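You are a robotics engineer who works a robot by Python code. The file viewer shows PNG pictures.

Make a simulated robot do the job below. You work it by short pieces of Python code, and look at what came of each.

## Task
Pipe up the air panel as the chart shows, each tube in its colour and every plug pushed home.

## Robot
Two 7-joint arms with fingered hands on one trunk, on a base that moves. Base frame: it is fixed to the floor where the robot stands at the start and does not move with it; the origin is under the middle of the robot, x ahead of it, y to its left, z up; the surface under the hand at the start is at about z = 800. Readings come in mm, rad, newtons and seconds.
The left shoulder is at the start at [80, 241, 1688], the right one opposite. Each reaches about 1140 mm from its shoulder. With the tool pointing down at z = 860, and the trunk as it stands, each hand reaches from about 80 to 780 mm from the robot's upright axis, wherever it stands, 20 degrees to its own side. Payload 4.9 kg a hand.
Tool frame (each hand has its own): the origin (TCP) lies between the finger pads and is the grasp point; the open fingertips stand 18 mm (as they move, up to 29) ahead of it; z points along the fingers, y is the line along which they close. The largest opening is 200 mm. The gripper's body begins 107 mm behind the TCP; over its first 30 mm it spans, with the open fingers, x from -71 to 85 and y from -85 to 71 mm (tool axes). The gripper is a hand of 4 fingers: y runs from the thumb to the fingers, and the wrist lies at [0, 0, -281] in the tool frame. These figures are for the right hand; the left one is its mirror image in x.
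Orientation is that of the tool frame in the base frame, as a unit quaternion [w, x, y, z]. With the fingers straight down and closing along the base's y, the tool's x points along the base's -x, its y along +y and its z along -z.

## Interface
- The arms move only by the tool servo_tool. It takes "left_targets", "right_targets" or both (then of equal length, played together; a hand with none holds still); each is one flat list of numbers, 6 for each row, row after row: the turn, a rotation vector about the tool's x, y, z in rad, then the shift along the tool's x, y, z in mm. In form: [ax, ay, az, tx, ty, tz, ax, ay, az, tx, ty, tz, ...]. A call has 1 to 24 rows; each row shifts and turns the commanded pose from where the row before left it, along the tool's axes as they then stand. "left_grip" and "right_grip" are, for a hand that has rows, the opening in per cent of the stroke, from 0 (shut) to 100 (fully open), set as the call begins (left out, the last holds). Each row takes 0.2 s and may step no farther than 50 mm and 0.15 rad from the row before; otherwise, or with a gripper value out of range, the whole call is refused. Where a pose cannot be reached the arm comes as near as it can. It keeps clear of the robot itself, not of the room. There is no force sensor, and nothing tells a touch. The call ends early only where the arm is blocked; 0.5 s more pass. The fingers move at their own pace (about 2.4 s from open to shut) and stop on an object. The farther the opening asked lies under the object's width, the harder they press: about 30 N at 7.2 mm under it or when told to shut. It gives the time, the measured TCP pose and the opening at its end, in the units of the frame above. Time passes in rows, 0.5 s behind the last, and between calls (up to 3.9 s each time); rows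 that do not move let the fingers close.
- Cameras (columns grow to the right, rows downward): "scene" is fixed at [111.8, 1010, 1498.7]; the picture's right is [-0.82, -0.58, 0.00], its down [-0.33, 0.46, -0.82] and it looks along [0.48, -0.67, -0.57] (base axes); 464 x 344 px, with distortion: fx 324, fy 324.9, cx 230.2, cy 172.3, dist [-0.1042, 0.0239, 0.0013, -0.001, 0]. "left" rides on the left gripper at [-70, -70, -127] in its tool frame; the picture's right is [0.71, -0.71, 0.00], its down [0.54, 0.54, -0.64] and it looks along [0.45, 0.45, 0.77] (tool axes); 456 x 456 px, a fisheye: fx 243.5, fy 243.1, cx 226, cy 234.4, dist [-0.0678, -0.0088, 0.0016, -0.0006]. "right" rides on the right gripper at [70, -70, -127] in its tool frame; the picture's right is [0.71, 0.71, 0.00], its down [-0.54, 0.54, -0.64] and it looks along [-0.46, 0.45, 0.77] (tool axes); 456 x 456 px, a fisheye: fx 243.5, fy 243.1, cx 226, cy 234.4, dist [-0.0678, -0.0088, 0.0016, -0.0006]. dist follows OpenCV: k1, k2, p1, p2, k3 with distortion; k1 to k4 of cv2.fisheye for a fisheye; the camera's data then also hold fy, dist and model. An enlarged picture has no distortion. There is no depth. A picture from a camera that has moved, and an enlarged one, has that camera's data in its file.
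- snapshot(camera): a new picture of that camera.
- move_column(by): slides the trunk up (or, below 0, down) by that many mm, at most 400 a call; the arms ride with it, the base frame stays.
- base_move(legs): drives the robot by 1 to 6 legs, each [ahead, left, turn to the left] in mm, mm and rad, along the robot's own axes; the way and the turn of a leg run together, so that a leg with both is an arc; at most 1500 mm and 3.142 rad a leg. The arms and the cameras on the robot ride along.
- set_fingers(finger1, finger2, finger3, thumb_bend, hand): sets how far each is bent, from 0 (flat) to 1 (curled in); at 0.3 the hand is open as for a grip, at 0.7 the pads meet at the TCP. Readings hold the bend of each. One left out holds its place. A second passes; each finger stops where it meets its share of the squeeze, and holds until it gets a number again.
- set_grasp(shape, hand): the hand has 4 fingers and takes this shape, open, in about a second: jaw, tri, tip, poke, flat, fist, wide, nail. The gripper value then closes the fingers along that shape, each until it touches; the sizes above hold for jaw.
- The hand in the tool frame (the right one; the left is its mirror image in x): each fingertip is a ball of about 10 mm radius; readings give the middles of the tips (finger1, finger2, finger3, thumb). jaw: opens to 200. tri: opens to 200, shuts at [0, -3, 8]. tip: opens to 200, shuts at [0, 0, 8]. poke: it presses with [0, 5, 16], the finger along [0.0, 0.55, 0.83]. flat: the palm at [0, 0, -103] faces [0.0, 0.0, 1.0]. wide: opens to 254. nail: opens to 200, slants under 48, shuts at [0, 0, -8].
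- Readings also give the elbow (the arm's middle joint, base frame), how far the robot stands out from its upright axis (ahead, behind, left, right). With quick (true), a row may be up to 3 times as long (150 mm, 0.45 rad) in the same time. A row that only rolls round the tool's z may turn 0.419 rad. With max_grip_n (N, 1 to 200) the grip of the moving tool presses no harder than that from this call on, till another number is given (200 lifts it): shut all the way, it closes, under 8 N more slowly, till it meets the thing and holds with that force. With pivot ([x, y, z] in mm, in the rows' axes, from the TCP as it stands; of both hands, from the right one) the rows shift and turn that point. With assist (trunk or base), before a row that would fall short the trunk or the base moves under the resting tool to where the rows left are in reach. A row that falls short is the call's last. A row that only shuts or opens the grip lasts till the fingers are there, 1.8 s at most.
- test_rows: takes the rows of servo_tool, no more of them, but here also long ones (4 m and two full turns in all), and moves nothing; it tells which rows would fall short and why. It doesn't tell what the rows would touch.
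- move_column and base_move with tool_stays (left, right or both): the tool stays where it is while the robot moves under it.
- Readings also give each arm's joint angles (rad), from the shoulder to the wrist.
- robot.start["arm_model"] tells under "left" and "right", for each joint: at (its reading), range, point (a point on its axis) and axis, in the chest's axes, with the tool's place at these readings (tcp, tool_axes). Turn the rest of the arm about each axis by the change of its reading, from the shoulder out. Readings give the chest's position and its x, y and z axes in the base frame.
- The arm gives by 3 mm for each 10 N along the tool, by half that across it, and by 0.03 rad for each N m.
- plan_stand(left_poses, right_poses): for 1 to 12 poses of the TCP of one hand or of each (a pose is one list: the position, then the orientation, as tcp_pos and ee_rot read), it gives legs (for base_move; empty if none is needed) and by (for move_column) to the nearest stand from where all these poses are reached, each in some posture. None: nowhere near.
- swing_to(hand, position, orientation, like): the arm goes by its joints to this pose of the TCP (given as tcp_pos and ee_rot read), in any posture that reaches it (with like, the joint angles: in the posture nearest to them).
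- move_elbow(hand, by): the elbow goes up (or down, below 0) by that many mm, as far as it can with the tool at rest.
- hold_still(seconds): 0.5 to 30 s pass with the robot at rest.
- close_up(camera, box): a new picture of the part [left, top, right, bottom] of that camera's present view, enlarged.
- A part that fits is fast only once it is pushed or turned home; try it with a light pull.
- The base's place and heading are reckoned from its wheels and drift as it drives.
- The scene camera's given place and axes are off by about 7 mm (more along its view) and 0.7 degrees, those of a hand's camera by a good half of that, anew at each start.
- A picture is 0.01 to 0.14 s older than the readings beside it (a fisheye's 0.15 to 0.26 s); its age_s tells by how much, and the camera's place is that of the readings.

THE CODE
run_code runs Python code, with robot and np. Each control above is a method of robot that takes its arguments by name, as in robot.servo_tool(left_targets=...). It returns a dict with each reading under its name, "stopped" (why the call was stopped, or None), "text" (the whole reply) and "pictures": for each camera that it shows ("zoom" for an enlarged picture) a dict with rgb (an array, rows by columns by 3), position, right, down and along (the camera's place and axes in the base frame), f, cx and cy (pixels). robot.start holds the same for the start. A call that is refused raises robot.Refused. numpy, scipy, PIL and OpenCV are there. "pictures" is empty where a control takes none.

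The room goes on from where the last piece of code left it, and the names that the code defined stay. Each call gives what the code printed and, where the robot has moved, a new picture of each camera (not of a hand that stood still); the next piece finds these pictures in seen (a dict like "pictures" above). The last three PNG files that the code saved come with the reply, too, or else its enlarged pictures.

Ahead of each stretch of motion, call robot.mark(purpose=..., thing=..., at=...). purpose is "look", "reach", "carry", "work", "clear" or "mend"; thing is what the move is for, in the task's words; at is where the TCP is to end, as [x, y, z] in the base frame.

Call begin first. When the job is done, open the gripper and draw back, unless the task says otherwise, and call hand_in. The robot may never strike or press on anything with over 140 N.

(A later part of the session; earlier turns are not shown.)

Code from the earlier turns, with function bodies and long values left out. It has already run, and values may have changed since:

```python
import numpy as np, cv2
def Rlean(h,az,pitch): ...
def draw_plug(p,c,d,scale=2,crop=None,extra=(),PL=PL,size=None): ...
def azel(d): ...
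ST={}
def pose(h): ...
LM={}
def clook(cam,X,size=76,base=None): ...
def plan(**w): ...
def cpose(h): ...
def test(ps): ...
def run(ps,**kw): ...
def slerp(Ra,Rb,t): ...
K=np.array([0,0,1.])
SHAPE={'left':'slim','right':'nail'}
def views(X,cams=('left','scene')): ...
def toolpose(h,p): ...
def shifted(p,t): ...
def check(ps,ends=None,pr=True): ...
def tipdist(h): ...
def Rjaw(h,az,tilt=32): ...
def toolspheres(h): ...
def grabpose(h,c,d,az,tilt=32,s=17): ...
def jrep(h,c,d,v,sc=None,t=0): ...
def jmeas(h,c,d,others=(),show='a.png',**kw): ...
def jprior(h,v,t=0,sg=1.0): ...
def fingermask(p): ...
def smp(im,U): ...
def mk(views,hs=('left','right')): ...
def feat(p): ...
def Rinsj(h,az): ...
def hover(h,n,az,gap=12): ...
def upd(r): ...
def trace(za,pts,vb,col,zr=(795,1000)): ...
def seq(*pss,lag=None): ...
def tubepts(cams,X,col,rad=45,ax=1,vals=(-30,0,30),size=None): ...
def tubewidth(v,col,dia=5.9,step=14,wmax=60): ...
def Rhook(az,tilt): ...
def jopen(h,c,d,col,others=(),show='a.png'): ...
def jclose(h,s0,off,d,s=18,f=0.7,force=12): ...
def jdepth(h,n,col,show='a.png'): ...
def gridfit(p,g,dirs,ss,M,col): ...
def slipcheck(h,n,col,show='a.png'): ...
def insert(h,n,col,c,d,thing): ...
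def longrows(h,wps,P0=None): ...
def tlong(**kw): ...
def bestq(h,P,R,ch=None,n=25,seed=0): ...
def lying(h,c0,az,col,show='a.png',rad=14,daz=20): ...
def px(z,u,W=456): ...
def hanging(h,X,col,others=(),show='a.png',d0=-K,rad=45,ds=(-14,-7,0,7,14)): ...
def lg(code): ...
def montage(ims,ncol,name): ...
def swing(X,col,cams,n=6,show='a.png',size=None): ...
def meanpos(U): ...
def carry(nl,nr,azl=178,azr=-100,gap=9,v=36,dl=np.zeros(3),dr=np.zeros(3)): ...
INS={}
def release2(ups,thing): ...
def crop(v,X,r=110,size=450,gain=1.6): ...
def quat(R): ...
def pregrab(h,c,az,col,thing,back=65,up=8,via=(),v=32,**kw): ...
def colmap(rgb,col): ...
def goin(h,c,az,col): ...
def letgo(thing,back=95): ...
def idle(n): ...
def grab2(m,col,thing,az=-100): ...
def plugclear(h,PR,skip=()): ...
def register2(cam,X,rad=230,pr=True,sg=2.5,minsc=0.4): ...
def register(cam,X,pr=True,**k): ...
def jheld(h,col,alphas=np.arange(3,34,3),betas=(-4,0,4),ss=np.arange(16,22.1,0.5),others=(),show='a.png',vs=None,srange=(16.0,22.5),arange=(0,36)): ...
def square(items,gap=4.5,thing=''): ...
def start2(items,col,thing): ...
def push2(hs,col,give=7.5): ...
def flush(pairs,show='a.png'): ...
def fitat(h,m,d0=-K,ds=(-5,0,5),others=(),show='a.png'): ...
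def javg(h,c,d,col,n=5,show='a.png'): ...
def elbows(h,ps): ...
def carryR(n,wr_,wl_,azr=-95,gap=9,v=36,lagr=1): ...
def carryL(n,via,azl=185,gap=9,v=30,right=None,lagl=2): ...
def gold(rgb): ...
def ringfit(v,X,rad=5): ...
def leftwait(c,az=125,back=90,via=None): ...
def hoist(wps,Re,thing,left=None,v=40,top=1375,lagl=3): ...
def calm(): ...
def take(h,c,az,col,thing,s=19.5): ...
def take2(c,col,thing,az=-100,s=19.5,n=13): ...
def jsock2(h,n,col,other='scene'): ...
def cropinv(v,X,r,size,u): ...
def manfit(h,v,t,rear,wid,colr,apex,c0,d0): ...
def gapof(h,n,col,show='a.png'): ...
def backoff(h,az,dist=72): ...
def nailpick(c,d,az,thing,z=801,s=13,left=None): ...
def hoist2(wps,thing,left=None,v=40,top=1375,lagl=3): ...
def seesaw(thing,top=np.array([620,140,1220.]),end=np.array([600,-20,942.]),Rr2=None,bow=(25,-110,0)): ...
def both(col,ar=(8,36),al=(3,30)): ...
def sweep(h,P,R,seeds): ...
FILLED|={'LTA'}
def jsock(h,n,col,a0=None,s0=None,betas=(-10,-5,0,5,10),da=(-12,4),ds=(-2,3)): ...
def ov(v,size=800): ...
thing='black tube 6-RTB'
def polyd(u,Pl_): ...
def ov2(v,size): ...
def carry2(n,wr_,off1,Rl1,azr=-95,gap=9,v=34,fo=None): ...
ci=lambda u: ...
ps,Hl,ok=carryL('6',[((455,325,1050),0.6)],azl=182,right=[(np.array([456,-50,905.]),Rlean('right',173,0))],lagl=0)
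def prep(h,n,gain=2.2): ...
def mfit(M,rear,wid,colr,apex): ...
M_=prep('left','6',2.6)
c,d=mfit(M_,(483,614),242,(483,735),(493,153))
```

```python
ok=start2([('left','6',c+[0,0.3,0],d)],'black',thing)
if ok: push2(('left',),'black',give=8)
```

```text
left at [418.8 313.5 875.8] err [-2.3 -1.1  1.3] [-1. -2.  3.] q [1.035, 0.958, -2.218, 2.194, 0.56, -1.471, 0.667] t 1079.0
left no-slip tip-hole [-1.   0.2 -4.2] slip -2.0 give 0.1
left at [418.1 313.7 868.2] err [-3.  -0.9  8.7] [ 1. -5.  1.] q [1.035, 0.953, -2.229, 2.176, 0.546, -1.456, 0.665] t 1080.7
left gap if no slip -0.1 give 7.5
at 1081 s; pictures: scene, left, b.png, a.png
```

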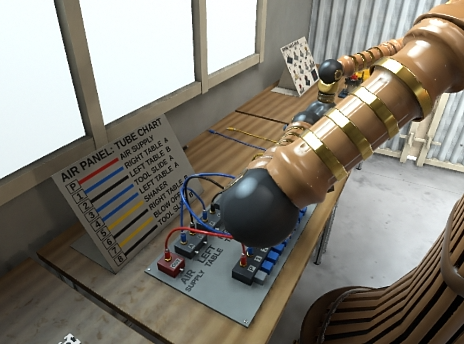

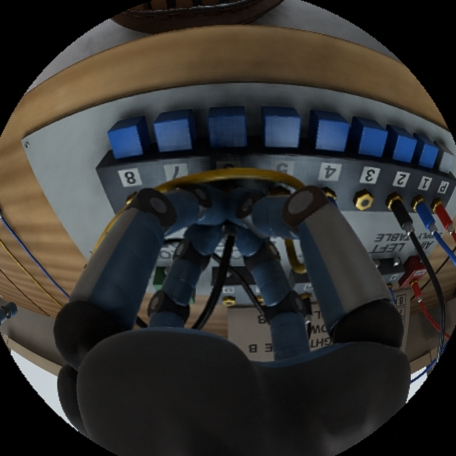

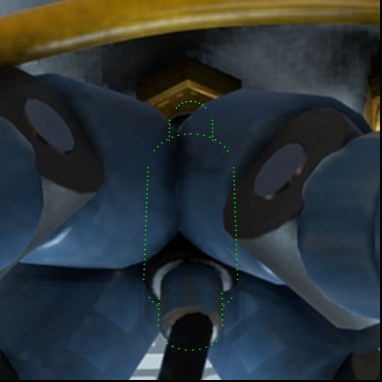

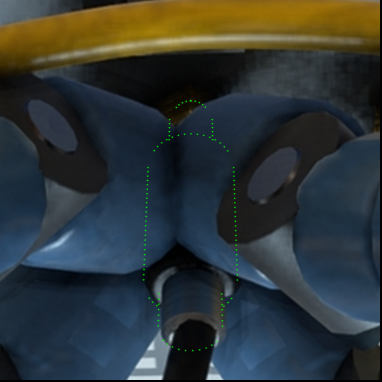

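```python
release2({'left':INS['left'][-1]+0.5},thing)
flush([('left','6'),('right','6')])
```

```text
left at [418.8 314.5 869.2] err [-2.3 -0.1  1.7] [ 1. -1.  0.] q [1.033, 0.953, -2.225, 2.18, 0.552, -1.461, 0.665] t 1081.3
left at [420.3 313.9 867.4] err [-0.8 -0.7 -0.1] [ 1. -1.  0.] q [1.033, 0.951, -2.227, 2.175, 0.548, -1.457, 0.663] t 1082.6
at 1083 s; pictures: scene, left, a.png
```

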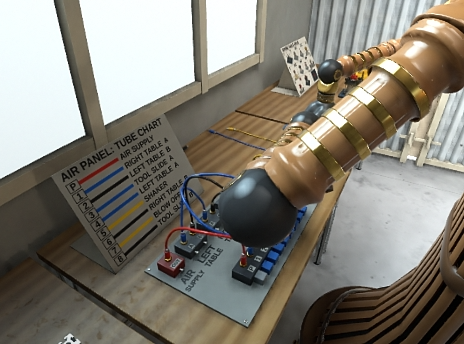

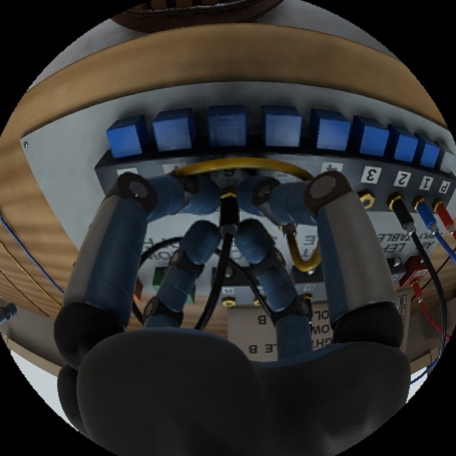

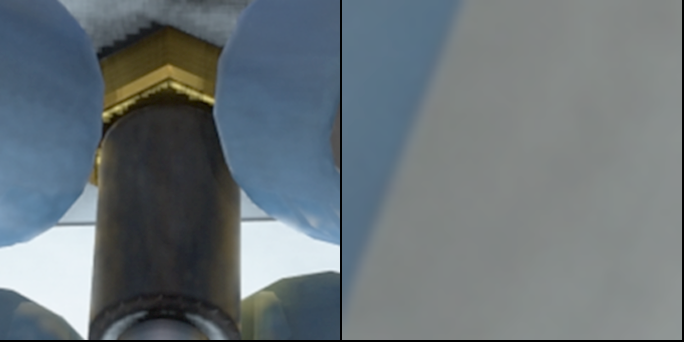

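```python
FILLED.add('6'); W=backoff('left',178,dist=80)
ps=plan(left=W,v=20); t=test(ps); print(t); assert t.startswith('every')
robot.mark(purpose='clear',thing=thing,at=W[-1][0].tolist()); run(ps)
flush([('left','6'),('left','5'),('left','4'),('left','RTB')])
```

```text
every row is in reach
left at [346.4 318.  908.4] err [ 5.2  0.6 -1.1] [  1. -12.   1.] q [1.101, 0.974, -2.351, 2.389, 0.459, -1.569, 0.785] t 1084.7
at 1085 s; pictures: scene, left, a.png
```

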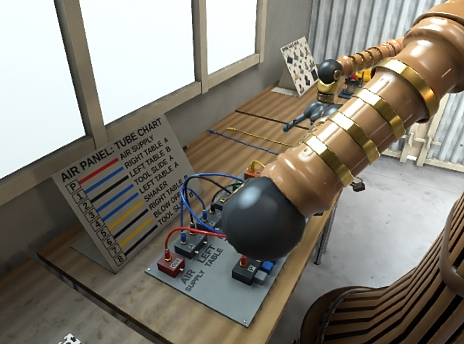

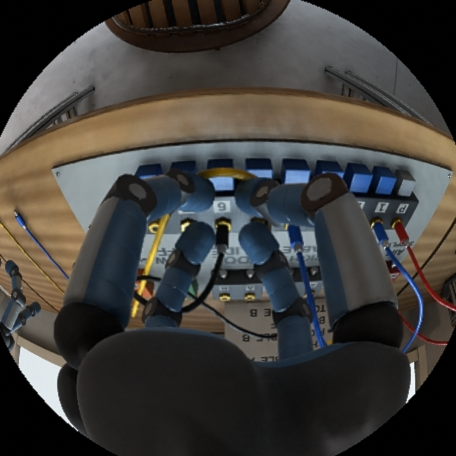

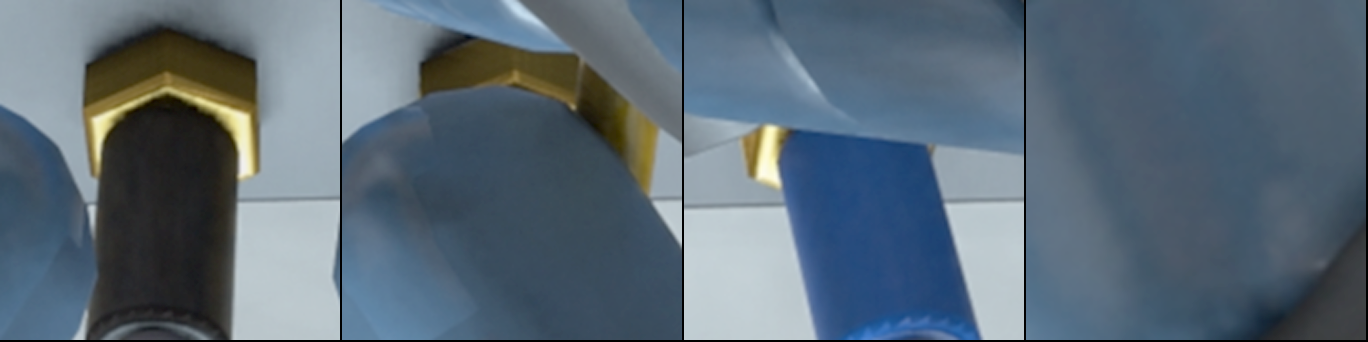

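```python
p_,R_=pose('left')
va=robot.close_up(camera='left',box=[110,170,290,350])['pictures']['zoom']; vb=clook('right',np.array([400,280,950.]),100)
g_=lambda im,ga=1.5: (255*(im/255.)**(1/ga)).astype(np.uint8)
montage([cv2.resize(g_(va['rgb']),(900,900),interpolation=cv2.INTER_CUBIC),cv2.resize(g_(vb['rgb']),(900,900),interpolation=cv2.INTER_CUBIC)],2,'a.png')
```

```text
at 1085 s; pictures: a.png
```

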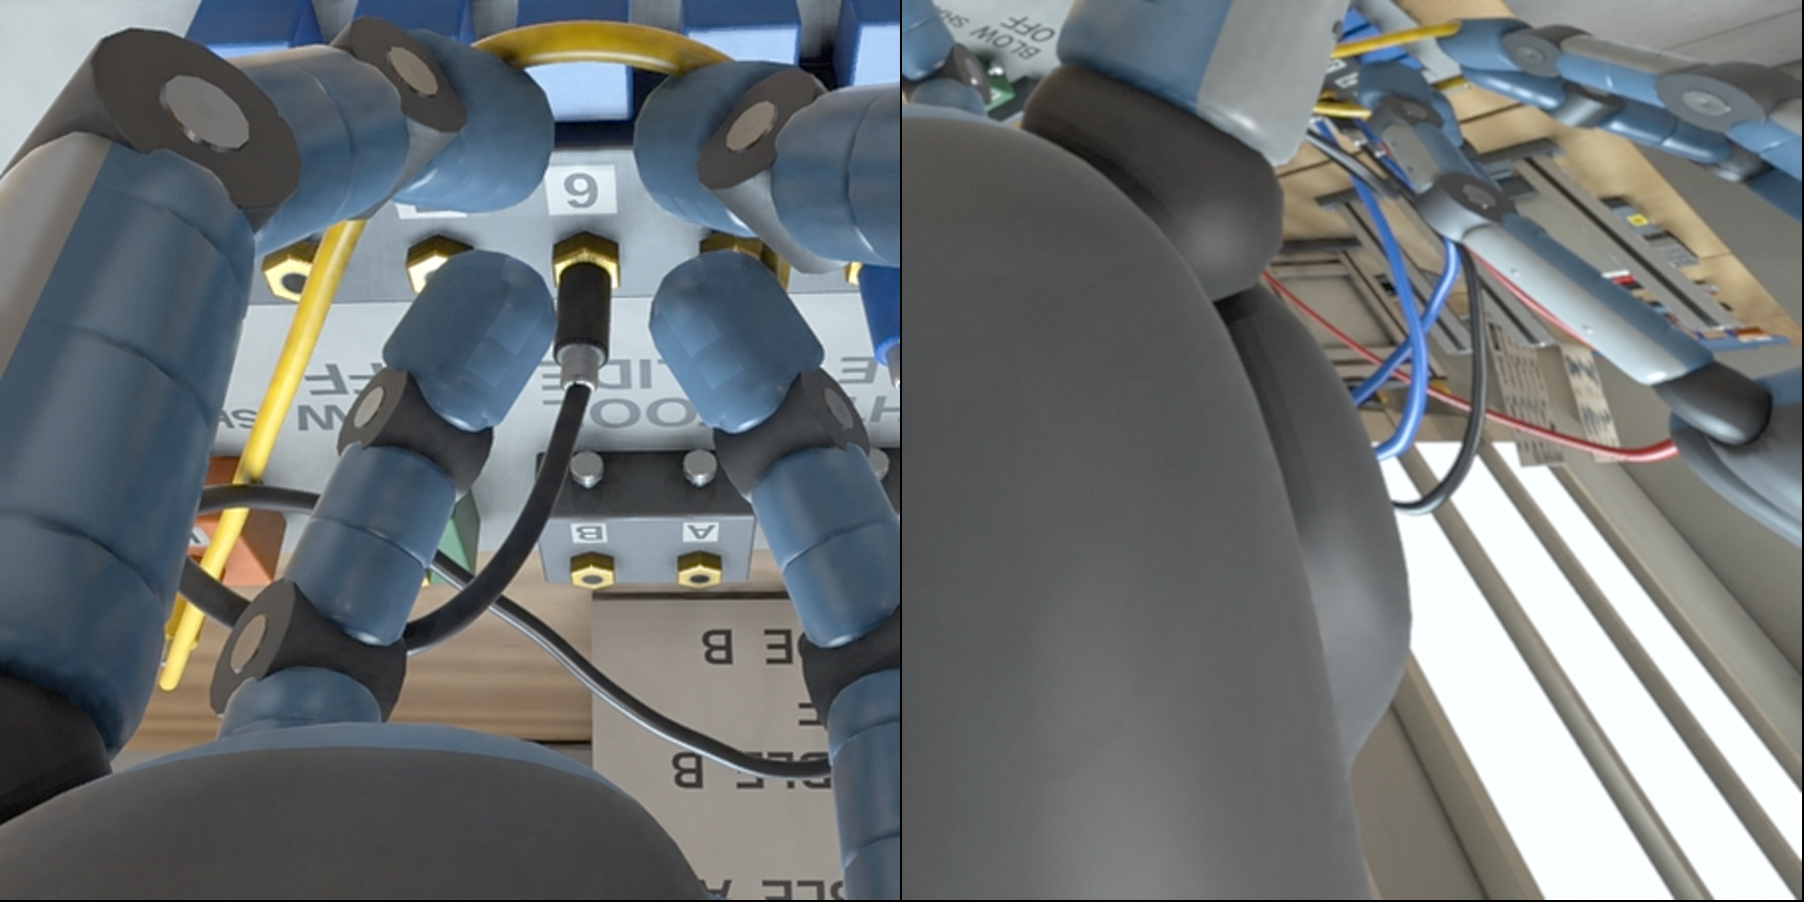

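```python
P,R=cpose('left'); ps=plan(left=[(P+[9,0,48],R)],v=18); t=test(ps); print(t); assert t.startswith('every'); run(ps)
va=robot.close_up(camera='left',box=[90,110,350,370])['pictures']['zoom']
montage([cv2.resize(g_(va['rgb'],1.3),(900,900),interpolation=cv2.INTER_CUBIC)],1,'a.png')
```

```text
every row is in reach
left at [355.8 318.8 954.1] err [ 5.6  1.4 -3.4] [ -6. -24.  -5.] q [1.089, 0.993, -2.26, 2.468, 0.524, -1.646, 0.78] t 1086.0
at 1086 s; pictures: scene, left, a.png
```

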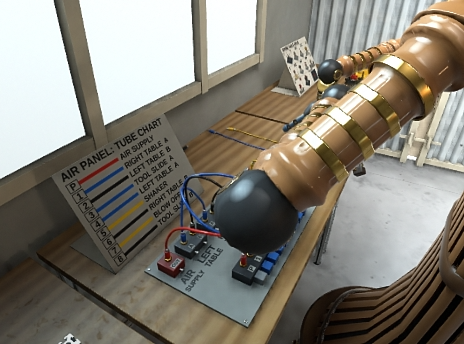

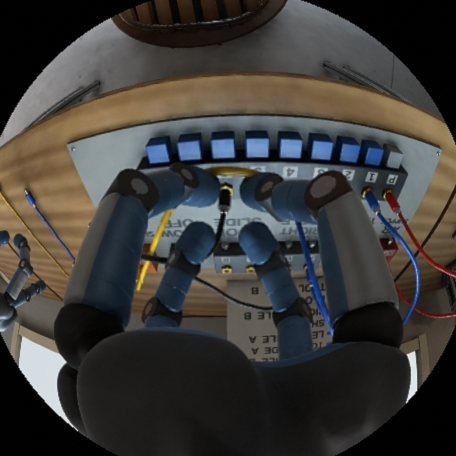

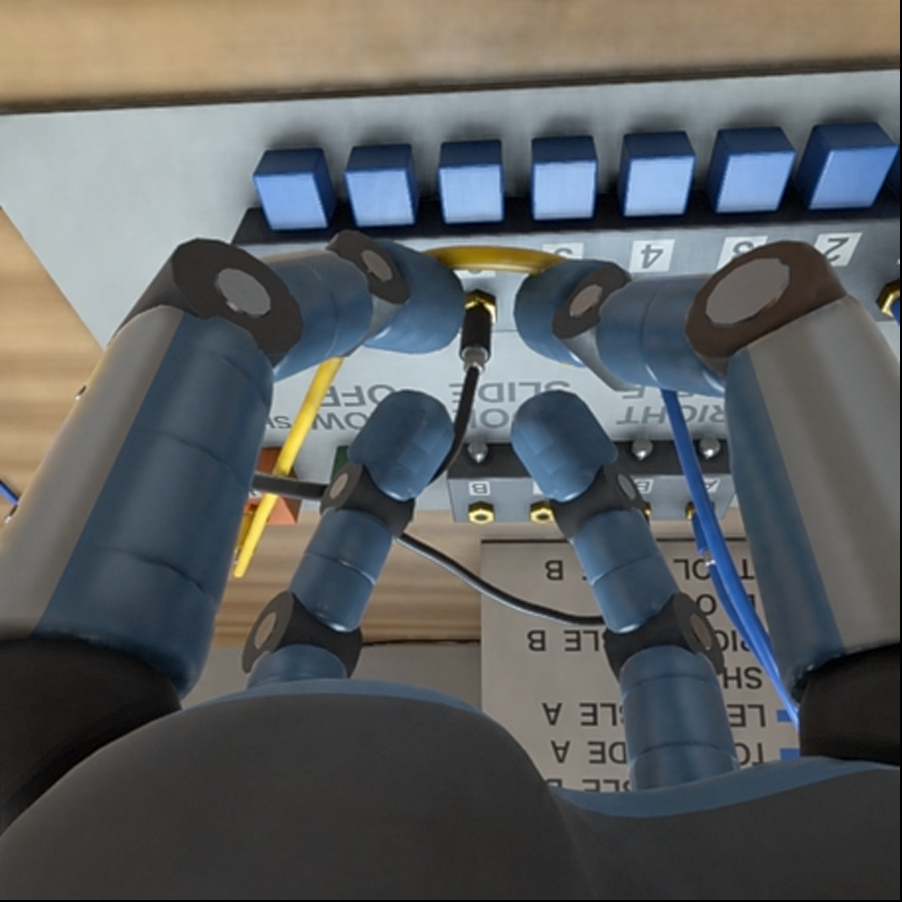

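```python
thing='blue tube 3-TSA'
print(ST['right_fingertips']); c,d=lying('right',[443,-50,806],180,'blue')
```

```text
[[145.5, -0.3, -13.0], [0.5, 22.5, -8.5], [-144.3, 0.3, -12.9], [0.2, -23.8, -8.2]]
plug [446.4 -67.2 805.8] (-174.4, 0.0) 1.21 (94, 94, 0.06)
at 1086 s; pictures: a.png
```

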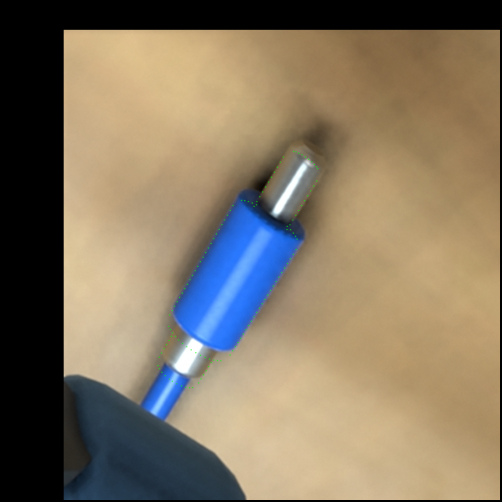

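```python
nailpick(c,d,178.6,thing)
```

```text
right at [458.3 -65.2 801.2] err [-0.4  0.1 -0.8] [-6.  0.  2.] q [1.187, 1.03, -2.222, 1.925, 0.794, -1.26, -0.494] t 1087.9
right at [458.5 -65.2 801. ] err [-0.2  0.1 -1. ] [-6.  0.  2.] q [1.187, 1.03, -2.222, 1.925, 0.794, -1.26, -0.494] t 1088.6
[[145.5, -0.3, -13.0], [0.2, 16.0, -8.6], [-144.3, 0.3, -12.9], [0.0, -15.3, -7.2]] 12.7
right at [459.4 -65.4 831.2] err [ 0.7 -0.1 -2.8] [-4.  2.  2.] q [1.194, 1.063, -2.192, 1.99, 0.824, -1.302, -0.478] t 1089.9
[[123.9, 0.0, 2.5], [-0.5, 15.2, -9.6], [-123.6, 0.3, 2.7], [0.2, -14.1, -8.8]] 11.6
at 1090 s; pictures: scene, right, a.png
```

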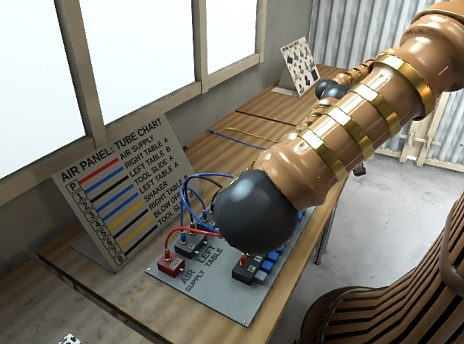

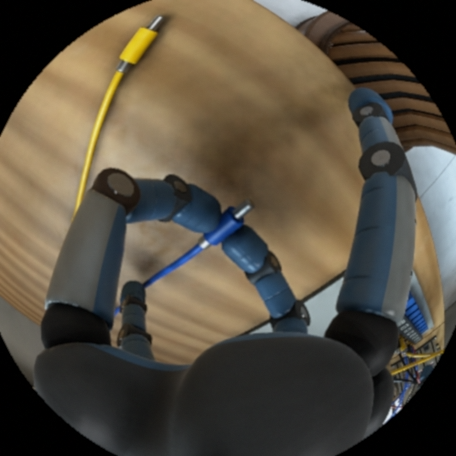

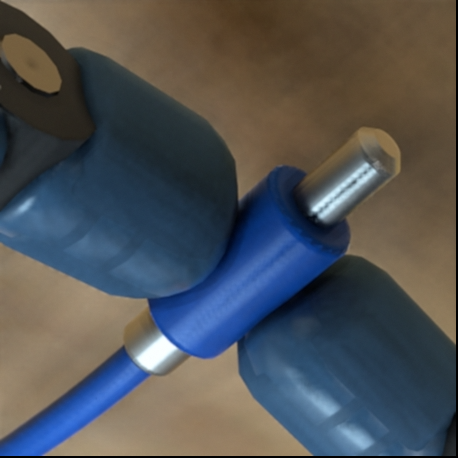

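```python
WR=[(np.array([485,-55,950.]),Rlean('right',160,-12)),(np.array([575,-30,1120.]),Rlean('right',122,-37)),(np.array([690,5,1305.]),Rlean('right',85,-62))]
WL=leftwait([690,-22,858],az=152,back=85,via=[((372,225,982),0.2),((460,105,985),0.6)])
hoist2(WR,thing,left=WL,lagl=5)
calm()
c,d,m=hanging('left',[690,-22,870],'blue')
```

```text
19 30 every row is in reach
row, L-R, L-tube, R-tube, chord
0 259 | 1 259 | 2 266 | 3 267 | 4 258 | 5 242 | 6 215 | 7 180 | 8 156 | 9 151 | 10 159 | 11 178 | 12 189 | 13 189 | 14 200 | 15 198 | 16 188 | 17 182 | 18 184 | 19 188 | 20 190 | 21 192 | 22 194 | 23 196 | 24 199 | 25 202 | 26 208 | 27 216 | 28 224 | 29 227
right at [ 689.9    8.3 1315.8] err [-0.1  3.3 -4.2] [0. 1. 4.] q [1.037, 1.082, -1.155, 1.719, 1.976, -1.342, 0.656] t 1095.2
left at [612.2  20.1 896.7] err [ 1.   0.2 -0.1] [-3. -1.  2.] q [0.295, 0.922, -1.806, 1.679, 0.379, -1.182, 0.365] t 1095.2
right at [ 690.3    6.2 1371.5] err [ 0.3  1.2 -3.5] [-3.  0.  5.] q [1.019, 1.164, -1.11, 1.724, 2.033, -1.346, 0.719] t 1097.9
10.8
guess [688.2 -25.3 873.5] fit [690.9 -26.5 860.9] (123.3, -87.9) 18.4
at 1106 s; pictures: scene, right, left, a.png
```

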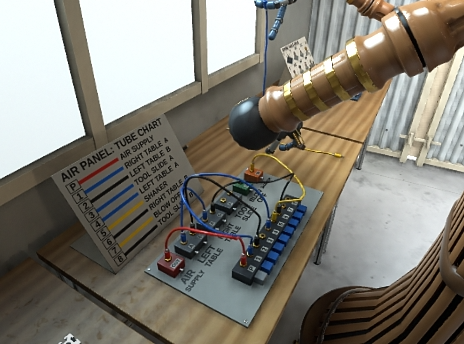

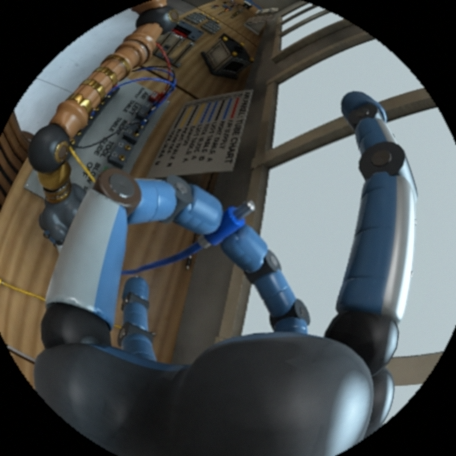

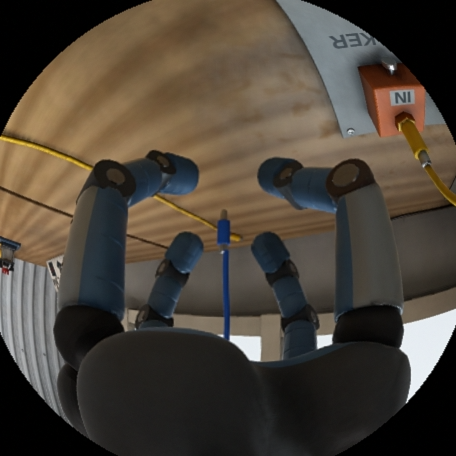

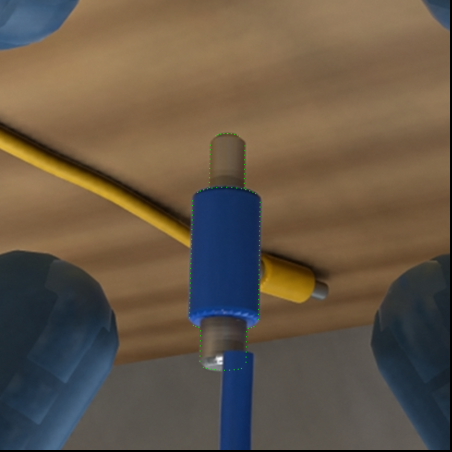

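```python
calm(); c,d=take('left',c,152,'blue',thing,s=20)
vp=clook('scene',np.array([490,370,900.]),170)
montage([cv2.resize(vp['rgb'],None,fx=2.2,fy=2.2,interpolation=cv2.INTER_CUBIC)],1,'c.png')
```

```text
left at [685.4 -24.5 887.9] err [-0.8  0.2  0.2] [-3. -1.  2.] q [0.117, 0.963, -1.686, 1.395, 0.483, -1.052, 0.279] t 1108.0
[[-3.1, -4.5, 28.5], [-3.1, -4.6, 28.5]]
s 20.4 off [4.1 2.9 2.9] alpha 30.4
left at [689.8 -26.1 888.3] err [-0.3  0.   0.9] [-3. -1.  2.] q [0.112, 0.965, -1.681, 1.381, 0.487, -1.047, 0.272] t 1109.4
left at [689.8 -26.2 888.2] err [-0.3 -0.1  0.8] [-3. -1.  2.] q [0.112, 0.965, -1.681, 1.381, 0.487, -1.047, 0.272] t 1110.0
[[-15.6, -0.2, 4.3], [-1.4, 13.7, 3.6], [14.3, -1.3, 4.5], [0.0, -15.6, 5.9]] 22.5
[(1670, 22, 20.7), (1663, 22, 20.7), (1651, 21, 20.8), (1648, 22, 20.7), (1646, 22, 20.7), (1642, 21, 20.7), (1630, 22, 20.7)]
left plug [692.6 -28.7 862.7] (-18.8, -79.6) 1670 | tool [-6.1 -6.5 23.7] [-0.24 -0.28  0.93] alpha 21.8 toward -131 | s 17.0 xy [-2.  -1.7]
at 1111 s; pictures: scene, left, b.png, a.png, c.png
```

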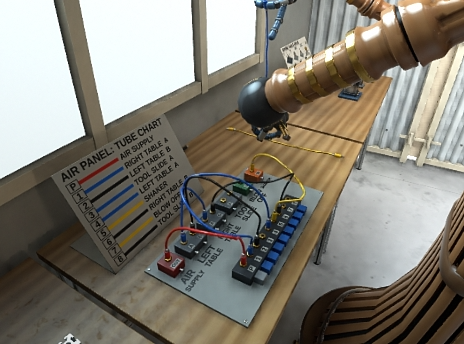

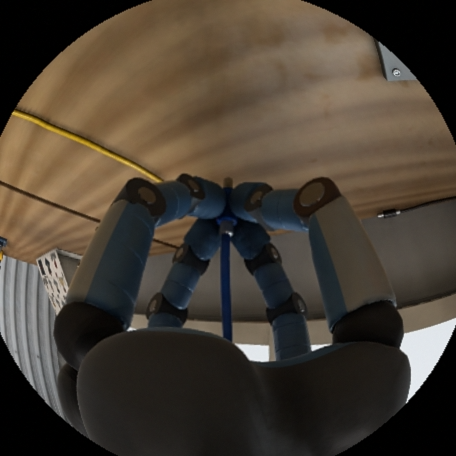

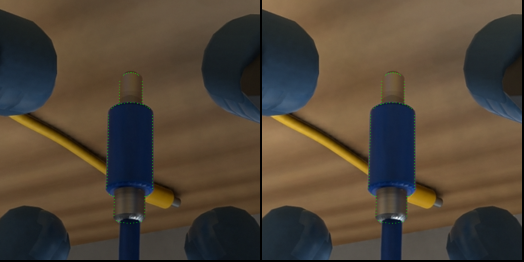

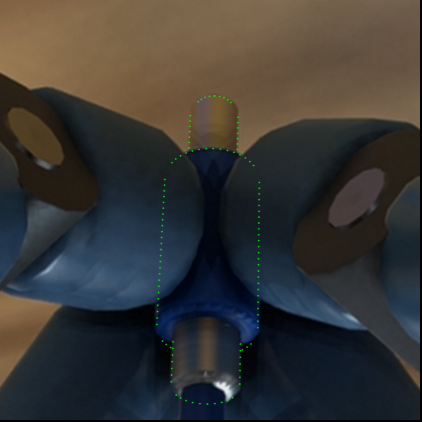

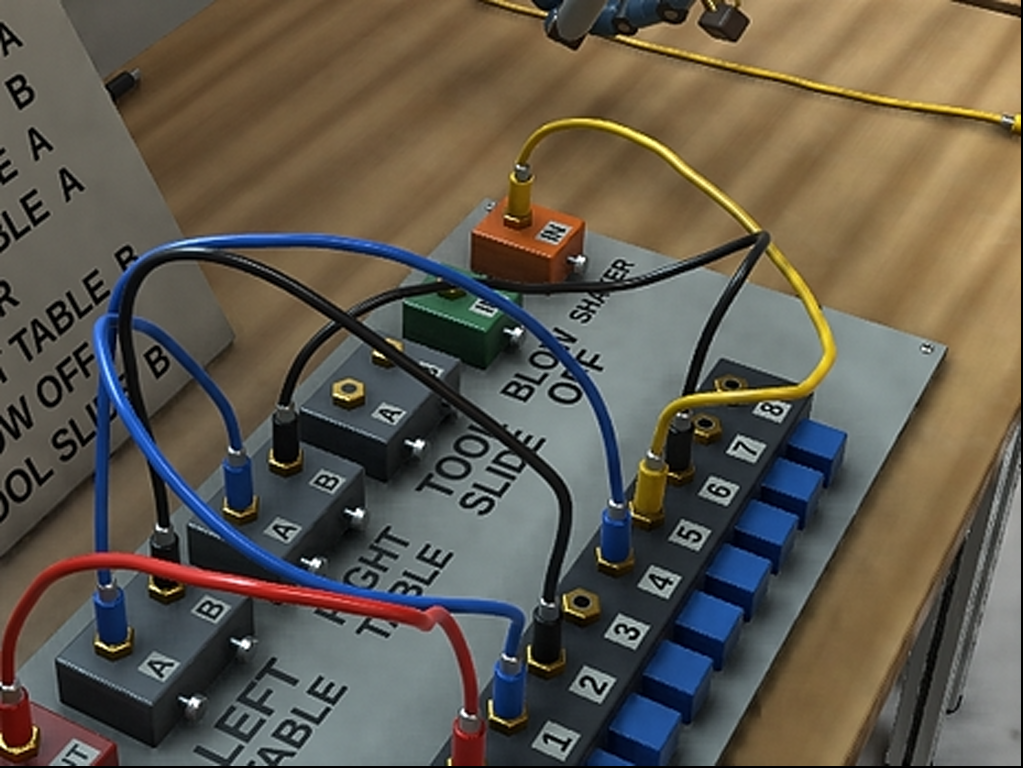

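```python
v2=clook('right',np.array([510,330,900.]),90)
montage([cv2.resize(g_(v2['rgb'],1.2),(912,912),interpolation=cv2.INTER_CUBIC)],1,'a.png')
```

```text
at 1111 s; pictures: a.png
```

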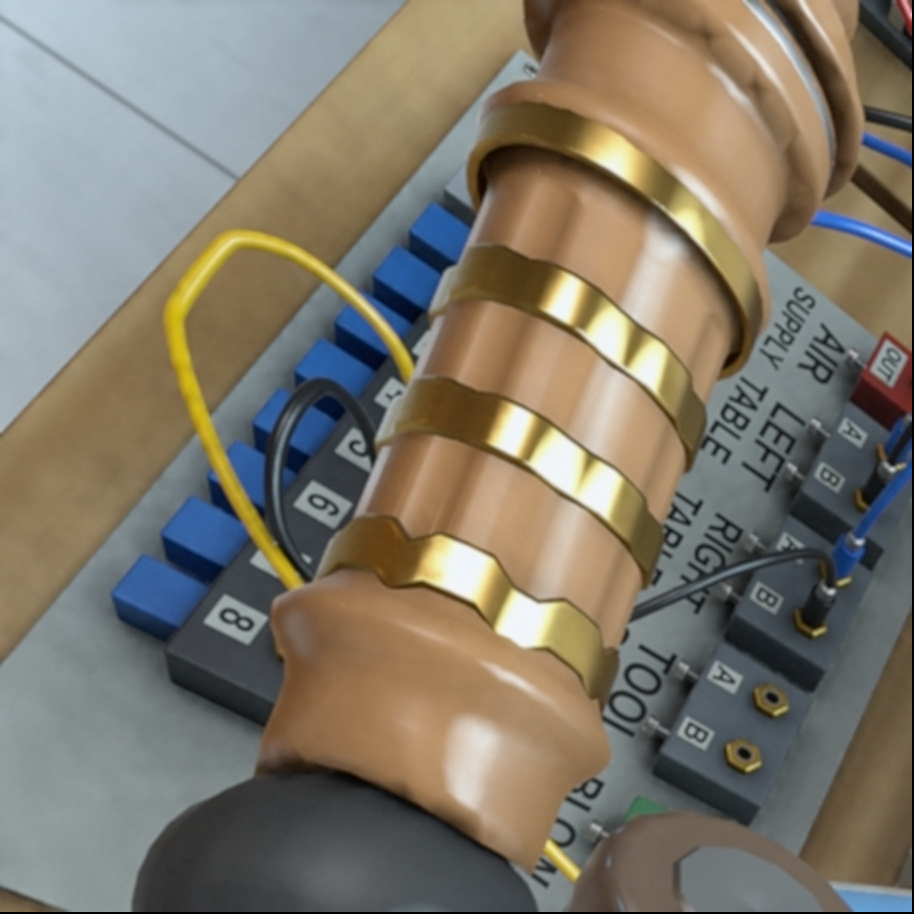

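```python
def seesaw2(top=(610,120,1220.),end=(665,-35,942.),azl=112,tilt=48,bow=(30,-100,0)):
    top=np.array(top,float); end=np.array(end,float)
    Pr,Rr=cpose('right'); Pl,Rl=cpose('left'); Rr2=Rjaw('right',-100,28); Rt=Rjaw('left',azl,tilt)
    mr=(Pr+end)/2+bow
    pr_=plan(right=[(mr,slerp(Rr,Rr2,0.5)),(end,Rr2)],v=36,wr=0.148); n=len(pr_['right'][0])-1
    ml=0.5*Pl+0.5*top+[10,0,0]; ml[2]=1070
    pl_=plan(left=[(ml,slerp(Rl,Rt,0.6)),(top,Rt)],n=n-2)
    ps=seq(pr_,pl_,lag=[0,2]); t=test(ps); print(n,t); check(ps); D=[int(np.linalg.norm(a-b)) for a,b in zip(ps['left'][0],ps['right'][0])]; print(D); print(elbows('left',ps),elbows('right',ps))
    assert t.startswith('every') and max(D[1:])<=D[0]+1
    return ps
ps=seesaw2()
```

```text
18 every row is in reach
row, L-R, L-tube, R-tube, chord
0 160 | 1 166 | 2 180 | 3 178 | 4 172 | 5 168 | 6 154 | 7 127 | 8 104 | 9 100 | 10 90 | 11 108 | 12 120 | 13 118 | 14 125 | 15 146 | 16 165 | 17 178 | 18 186
[488, 473, 447, 410, 364, 321, 282, 246, 216, 191, 176, 171, 179, 196, 220, 249, 281, 308, 323]
(array([ 0.78,  1.45, -1.7 ,  2.15,  1.18, -0.71, -0.49]), array([ 413.,  710., 1432.])) (array([ 1.09,  0.83, -1.52,  1.61,  1.23, -1.34, -1.73]), array([ 261., -329., 1190.]))
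at 1111 s; pictures: scene
```

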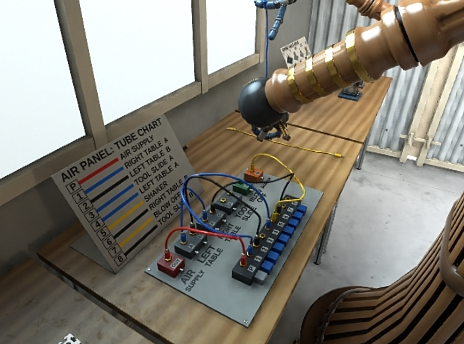

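```python
robot.mark(purpose='carry',thing=thing,at=[610,120,1220]); run(ps); print(ST['right_fingertips'],ST['right_gripper_width'],ST['left_fingertips'],ST['left_gripper_width'])
vp=clook('scene',np.array([490,370,900.]),170); v2=clook('right',np.array([500,320,910.]),130)
montage([cv2.resize(vp['rgb'],None,fx=2,fy=2,interpolation=cv2.INTER_CUBIC),cv2.resize(g_(v2['rgb'],1.2),(696,696),interpolation=cv2.INTER_CUBIC)],2,'a.png')
```

```text
right at [665.5 -31.6 938.4] err [ 0.5  3.4 -3.6] [-1.  2.  5.] q [1.093, 0.834, -1.527, 1.62, 1.225, -1.34, -1.733] t 1115.0
left at [ 608.4  121.3 1222.1] err [-1.6  1.3  2.1] [-3.  1.  4.] q [0.784, 1.466, -1.703, 2.169, 1.161, -0.707, -0.454] t 1115.0
[[116.3, -0.6, 6.5], [-0.3, 13.9, -9.0], [-116.4, -0.9, 5.6], [0.1, -13.2, -7.8]] 10.1 [[-15.6, -0.2, 4.3], [-1.4, 13.7, 3.6], [12.8, -1.1, 3.6], [0.0, -15.6, 5.9]] 22.6
at 1117 s; pictures: scene, right, left, a.png
```

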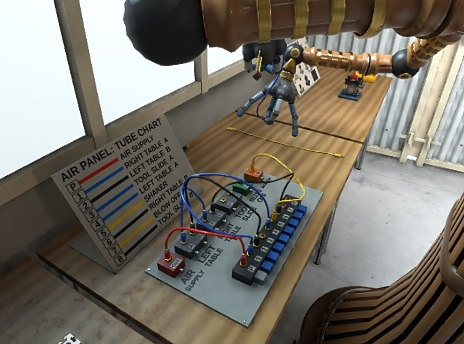

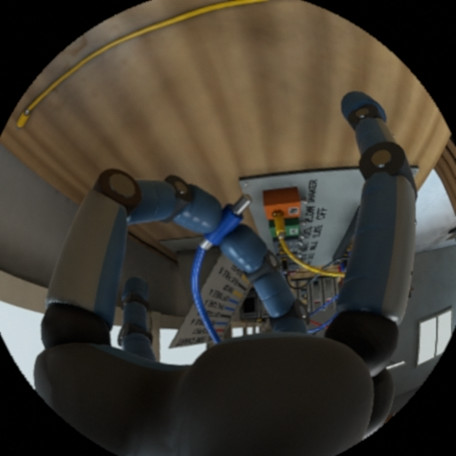

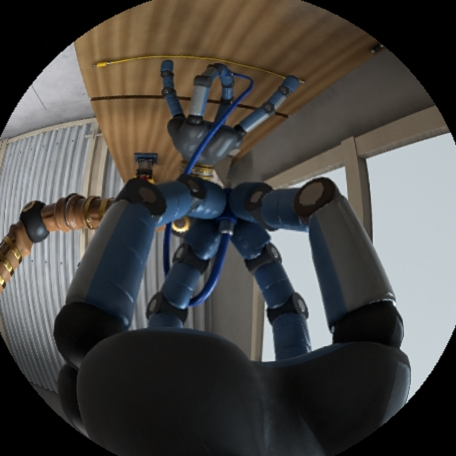

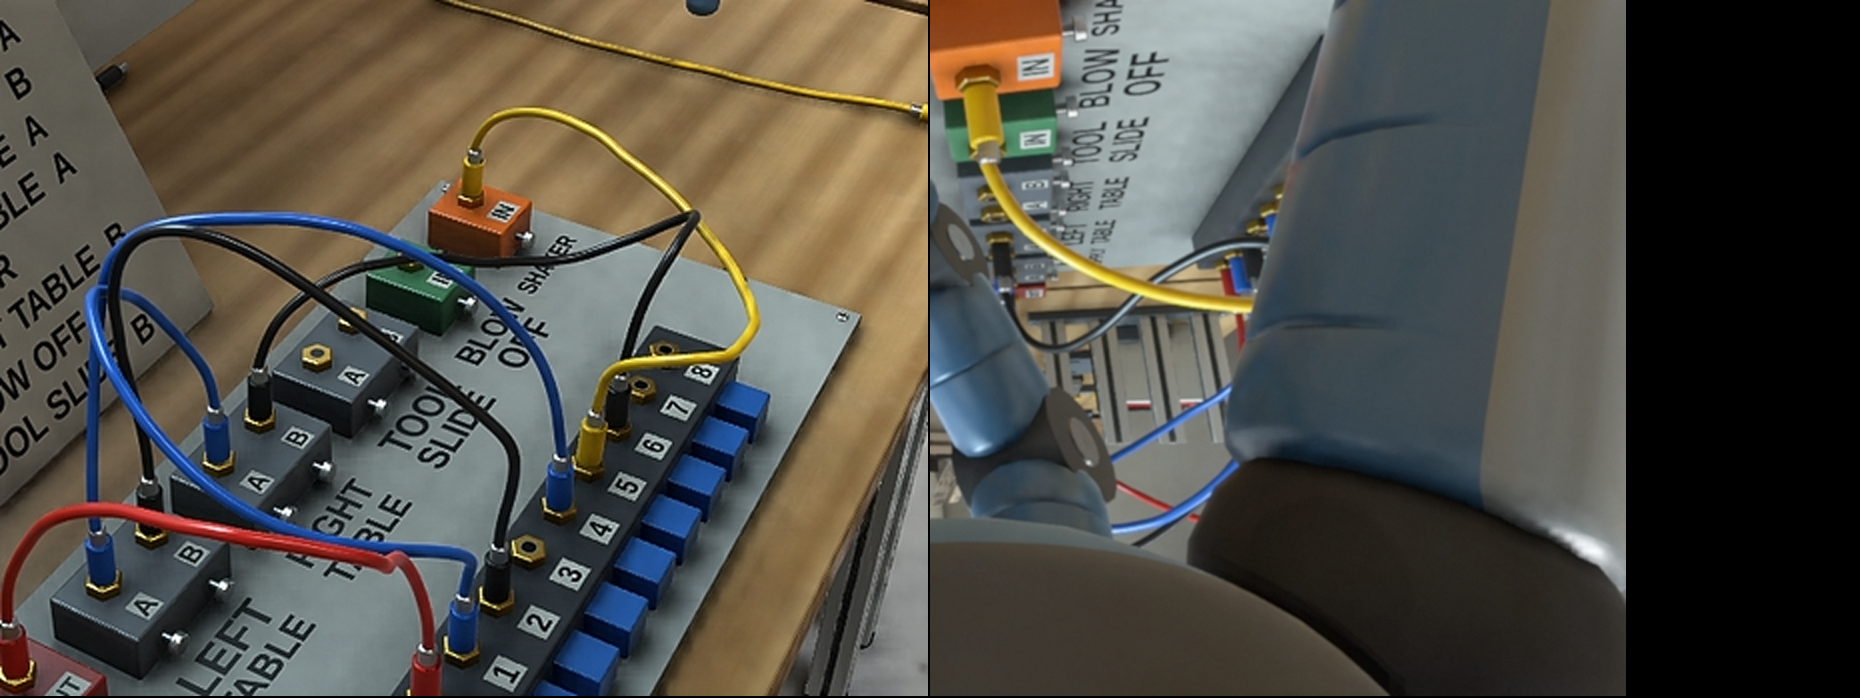

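```python
letgo(thing,back=60); calm()
U=swing(np.array([630,40,890.]),'blue',('right','left'),n=3)
```

```text
right at [656.7 -91.  931.5] err [ 2.1  3.1 -2.5] [2. 0. 5.] q [1.208, 0.82, -1.522, 1.571, 1.316, -1.342, -1.906] t 1120.0
right []
left []
at 1130 s; pictures: scene, right, a.png
```

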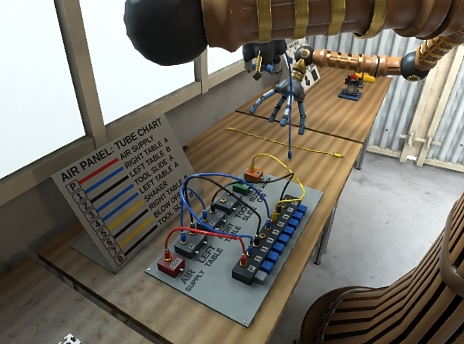

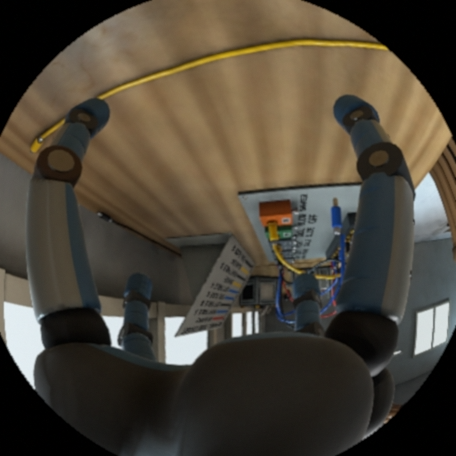

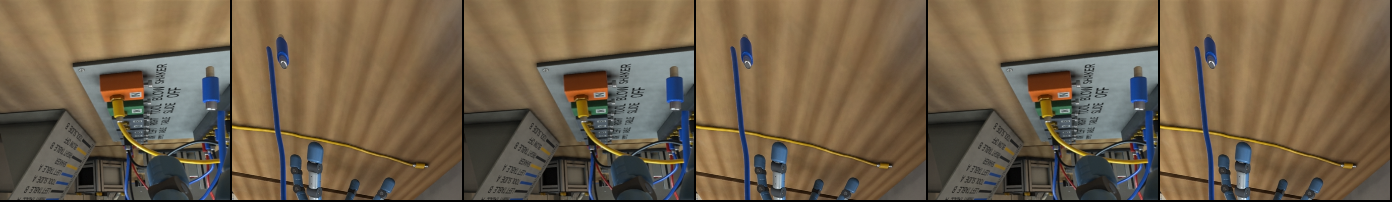

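```python
calm(); calm()
U=swing(np.array([560,50,880.]),'blue',('right','left','scene'),n=4)
```

```text
right [[534, 42, 880], [534, 42, 880], [534, 42, 880], [534, 43, 880]]
left [[538, 43, 885], [538, 43, 884], [538, 43, 884], [538, 43, 884]]
scene [[525, 39, 873], [525, 39, 873], [525, 39, 873], [525, 39, 873]]
at 1130 s; pictures: a.png
```

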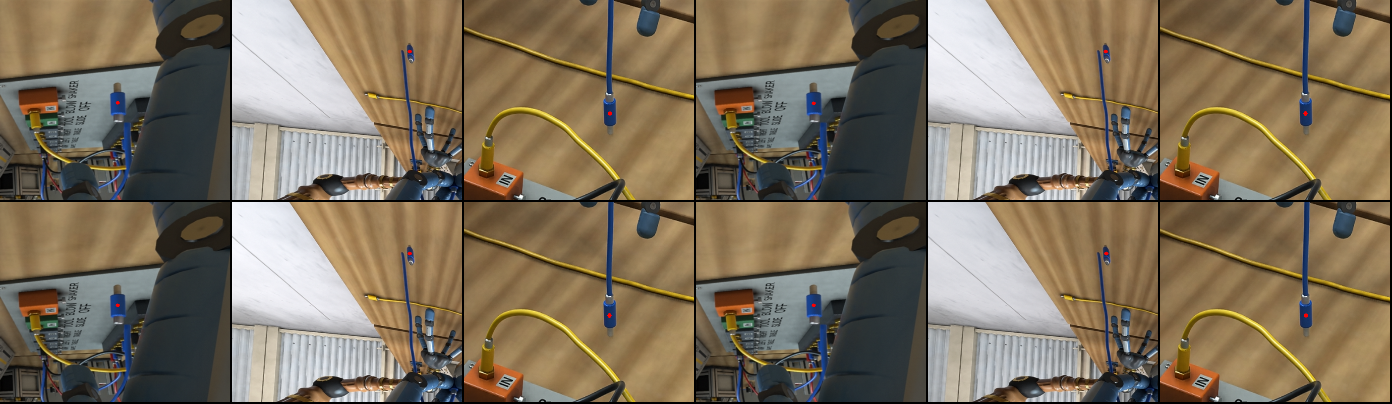

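```python
G,Rg,e=grabpose('right',np.array([565,42,870.]),-K,-100,s=20)
ps=plan(right=[(G+100*e+[0,0,5],Rg)],n=9); print(test(ps))
robot.mark(purpose='reach',thing=thing,at=G.tolist()); run(ps,right_grip=31); calm()
U=swing(np.array([560,45,880.]),'blue',('right','left'),n=6)
```

```text
every row is in reach
right at [548.1 -60.2 897.8] err [ 1.2  0.5 -4. ] [2. 0. 5.] q [1.518, 0.712, -1.782, 1.829, 1.176, -1.342, -1.848] t 1132.9
right [[541, 45, 872], [541, 45, 872], [541, 45, 872], [541, 45, 872], [541, 45, 872], [541, 45, 872]]
left [[539, 41, 883], [539, 41, 883], [539, 41, 883], [539, 41, 883], [539, 41, 883], [539, 41, 883]]
at 1134 s; pictures: scene, right, a.png
```

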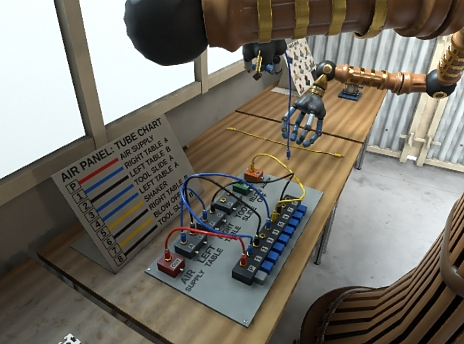

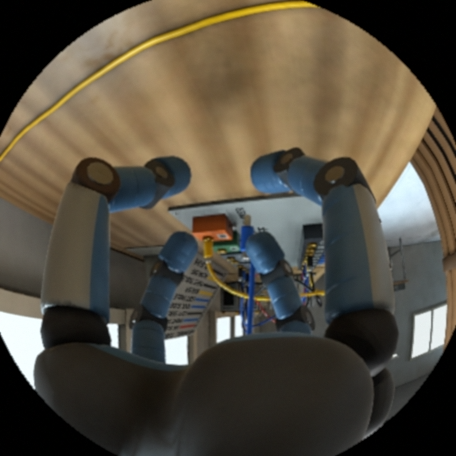

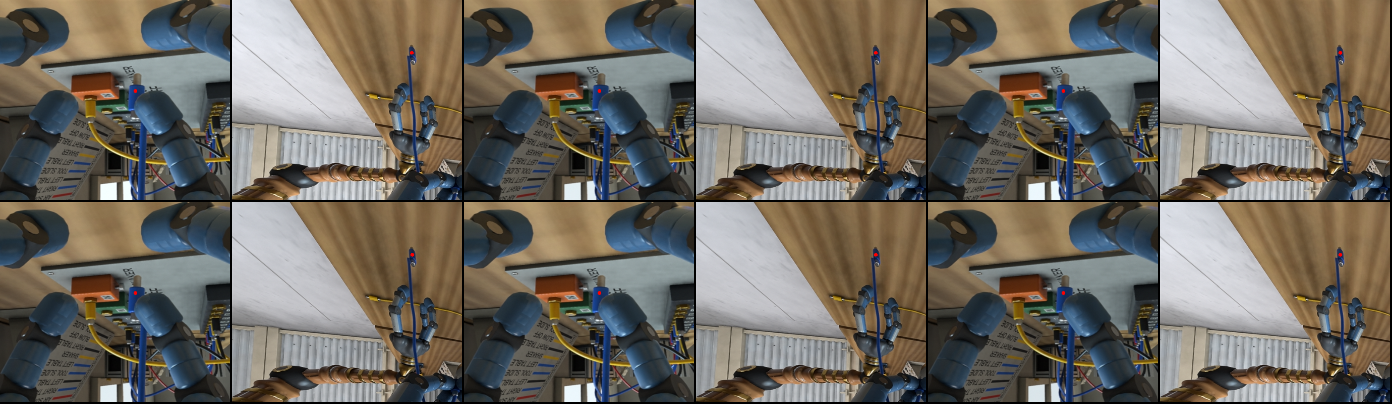

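```python
m=meanpos(U); print(m.round(1)); c=m-[0,0,12]
c,d=take2(c+[2,0,0],'blue',thing,n=8,s=20)
```

```text
[539.6  35.6 875. ]
[89, 87, 82, 68, 49, 30, 15, 4, 0]
right at [540.   31.6 888.7] err [ 0.   0.5 -3. ] [-2.  2.  2.] q [1.447, 0.634, -1.84, 1.88, 1.045, -1.311, -1.703] t 1135.9
[[7.1, -1.4, 19.7], [-4.8, -23.2, 14.2], [-4.9, -23.1, 14.2]]
s 12.8 off [ -6.9 -10.2  -1.7] alpha 40.6
NOT CLOSED
at 1138 s; pictures: scene, right, b.png
```

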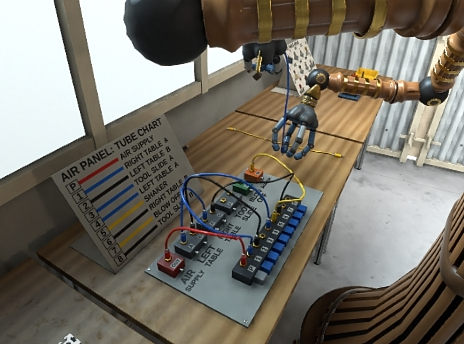

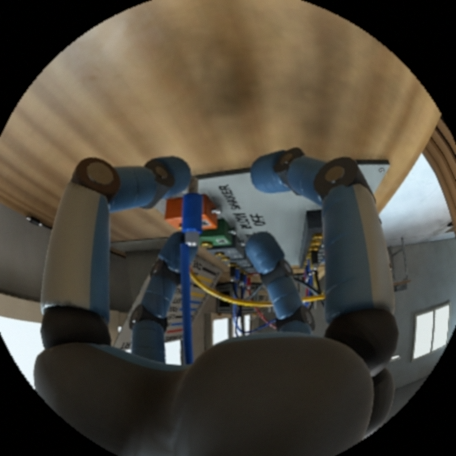

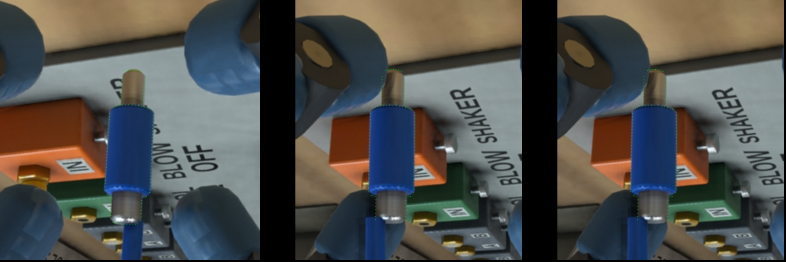

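```python
P,R=cpose('right'); ct=np.array([1.1,-12.3,17.0]); cw=pose('right')[0]+R@ct; print(cw.round(1))
G,Rg,e=grabpose('right',cw,-K,-100,s=20); G=G-(pose('right')[0]-P)*0.8; print((G-P).round(1))
run(plan(right=[(G,Rg)],n=3),right_grip=17); calm()
c2,d2,s0,off=javg('right',cw,-K,'blue',show='b.png')
```

```text
[548.   31.2 869.3]
[ 7.2 -4.5  6.7]
right at [546.3  26.9 895.5] err [-0.9  0.3 -3. ] [-2.  2.  2.] q [1.428, 0.641, -1.812, 1.874, 1.058, -1.321, -1.703] t 1139.4
[[8.1, -10.1, 22.4], [8.1, -10.2, 22.4]]
s 19.3 off [-1.3 -1.3  0.1] alpha 42.1
at 1144 s; pictures: scene, right, b.png
```

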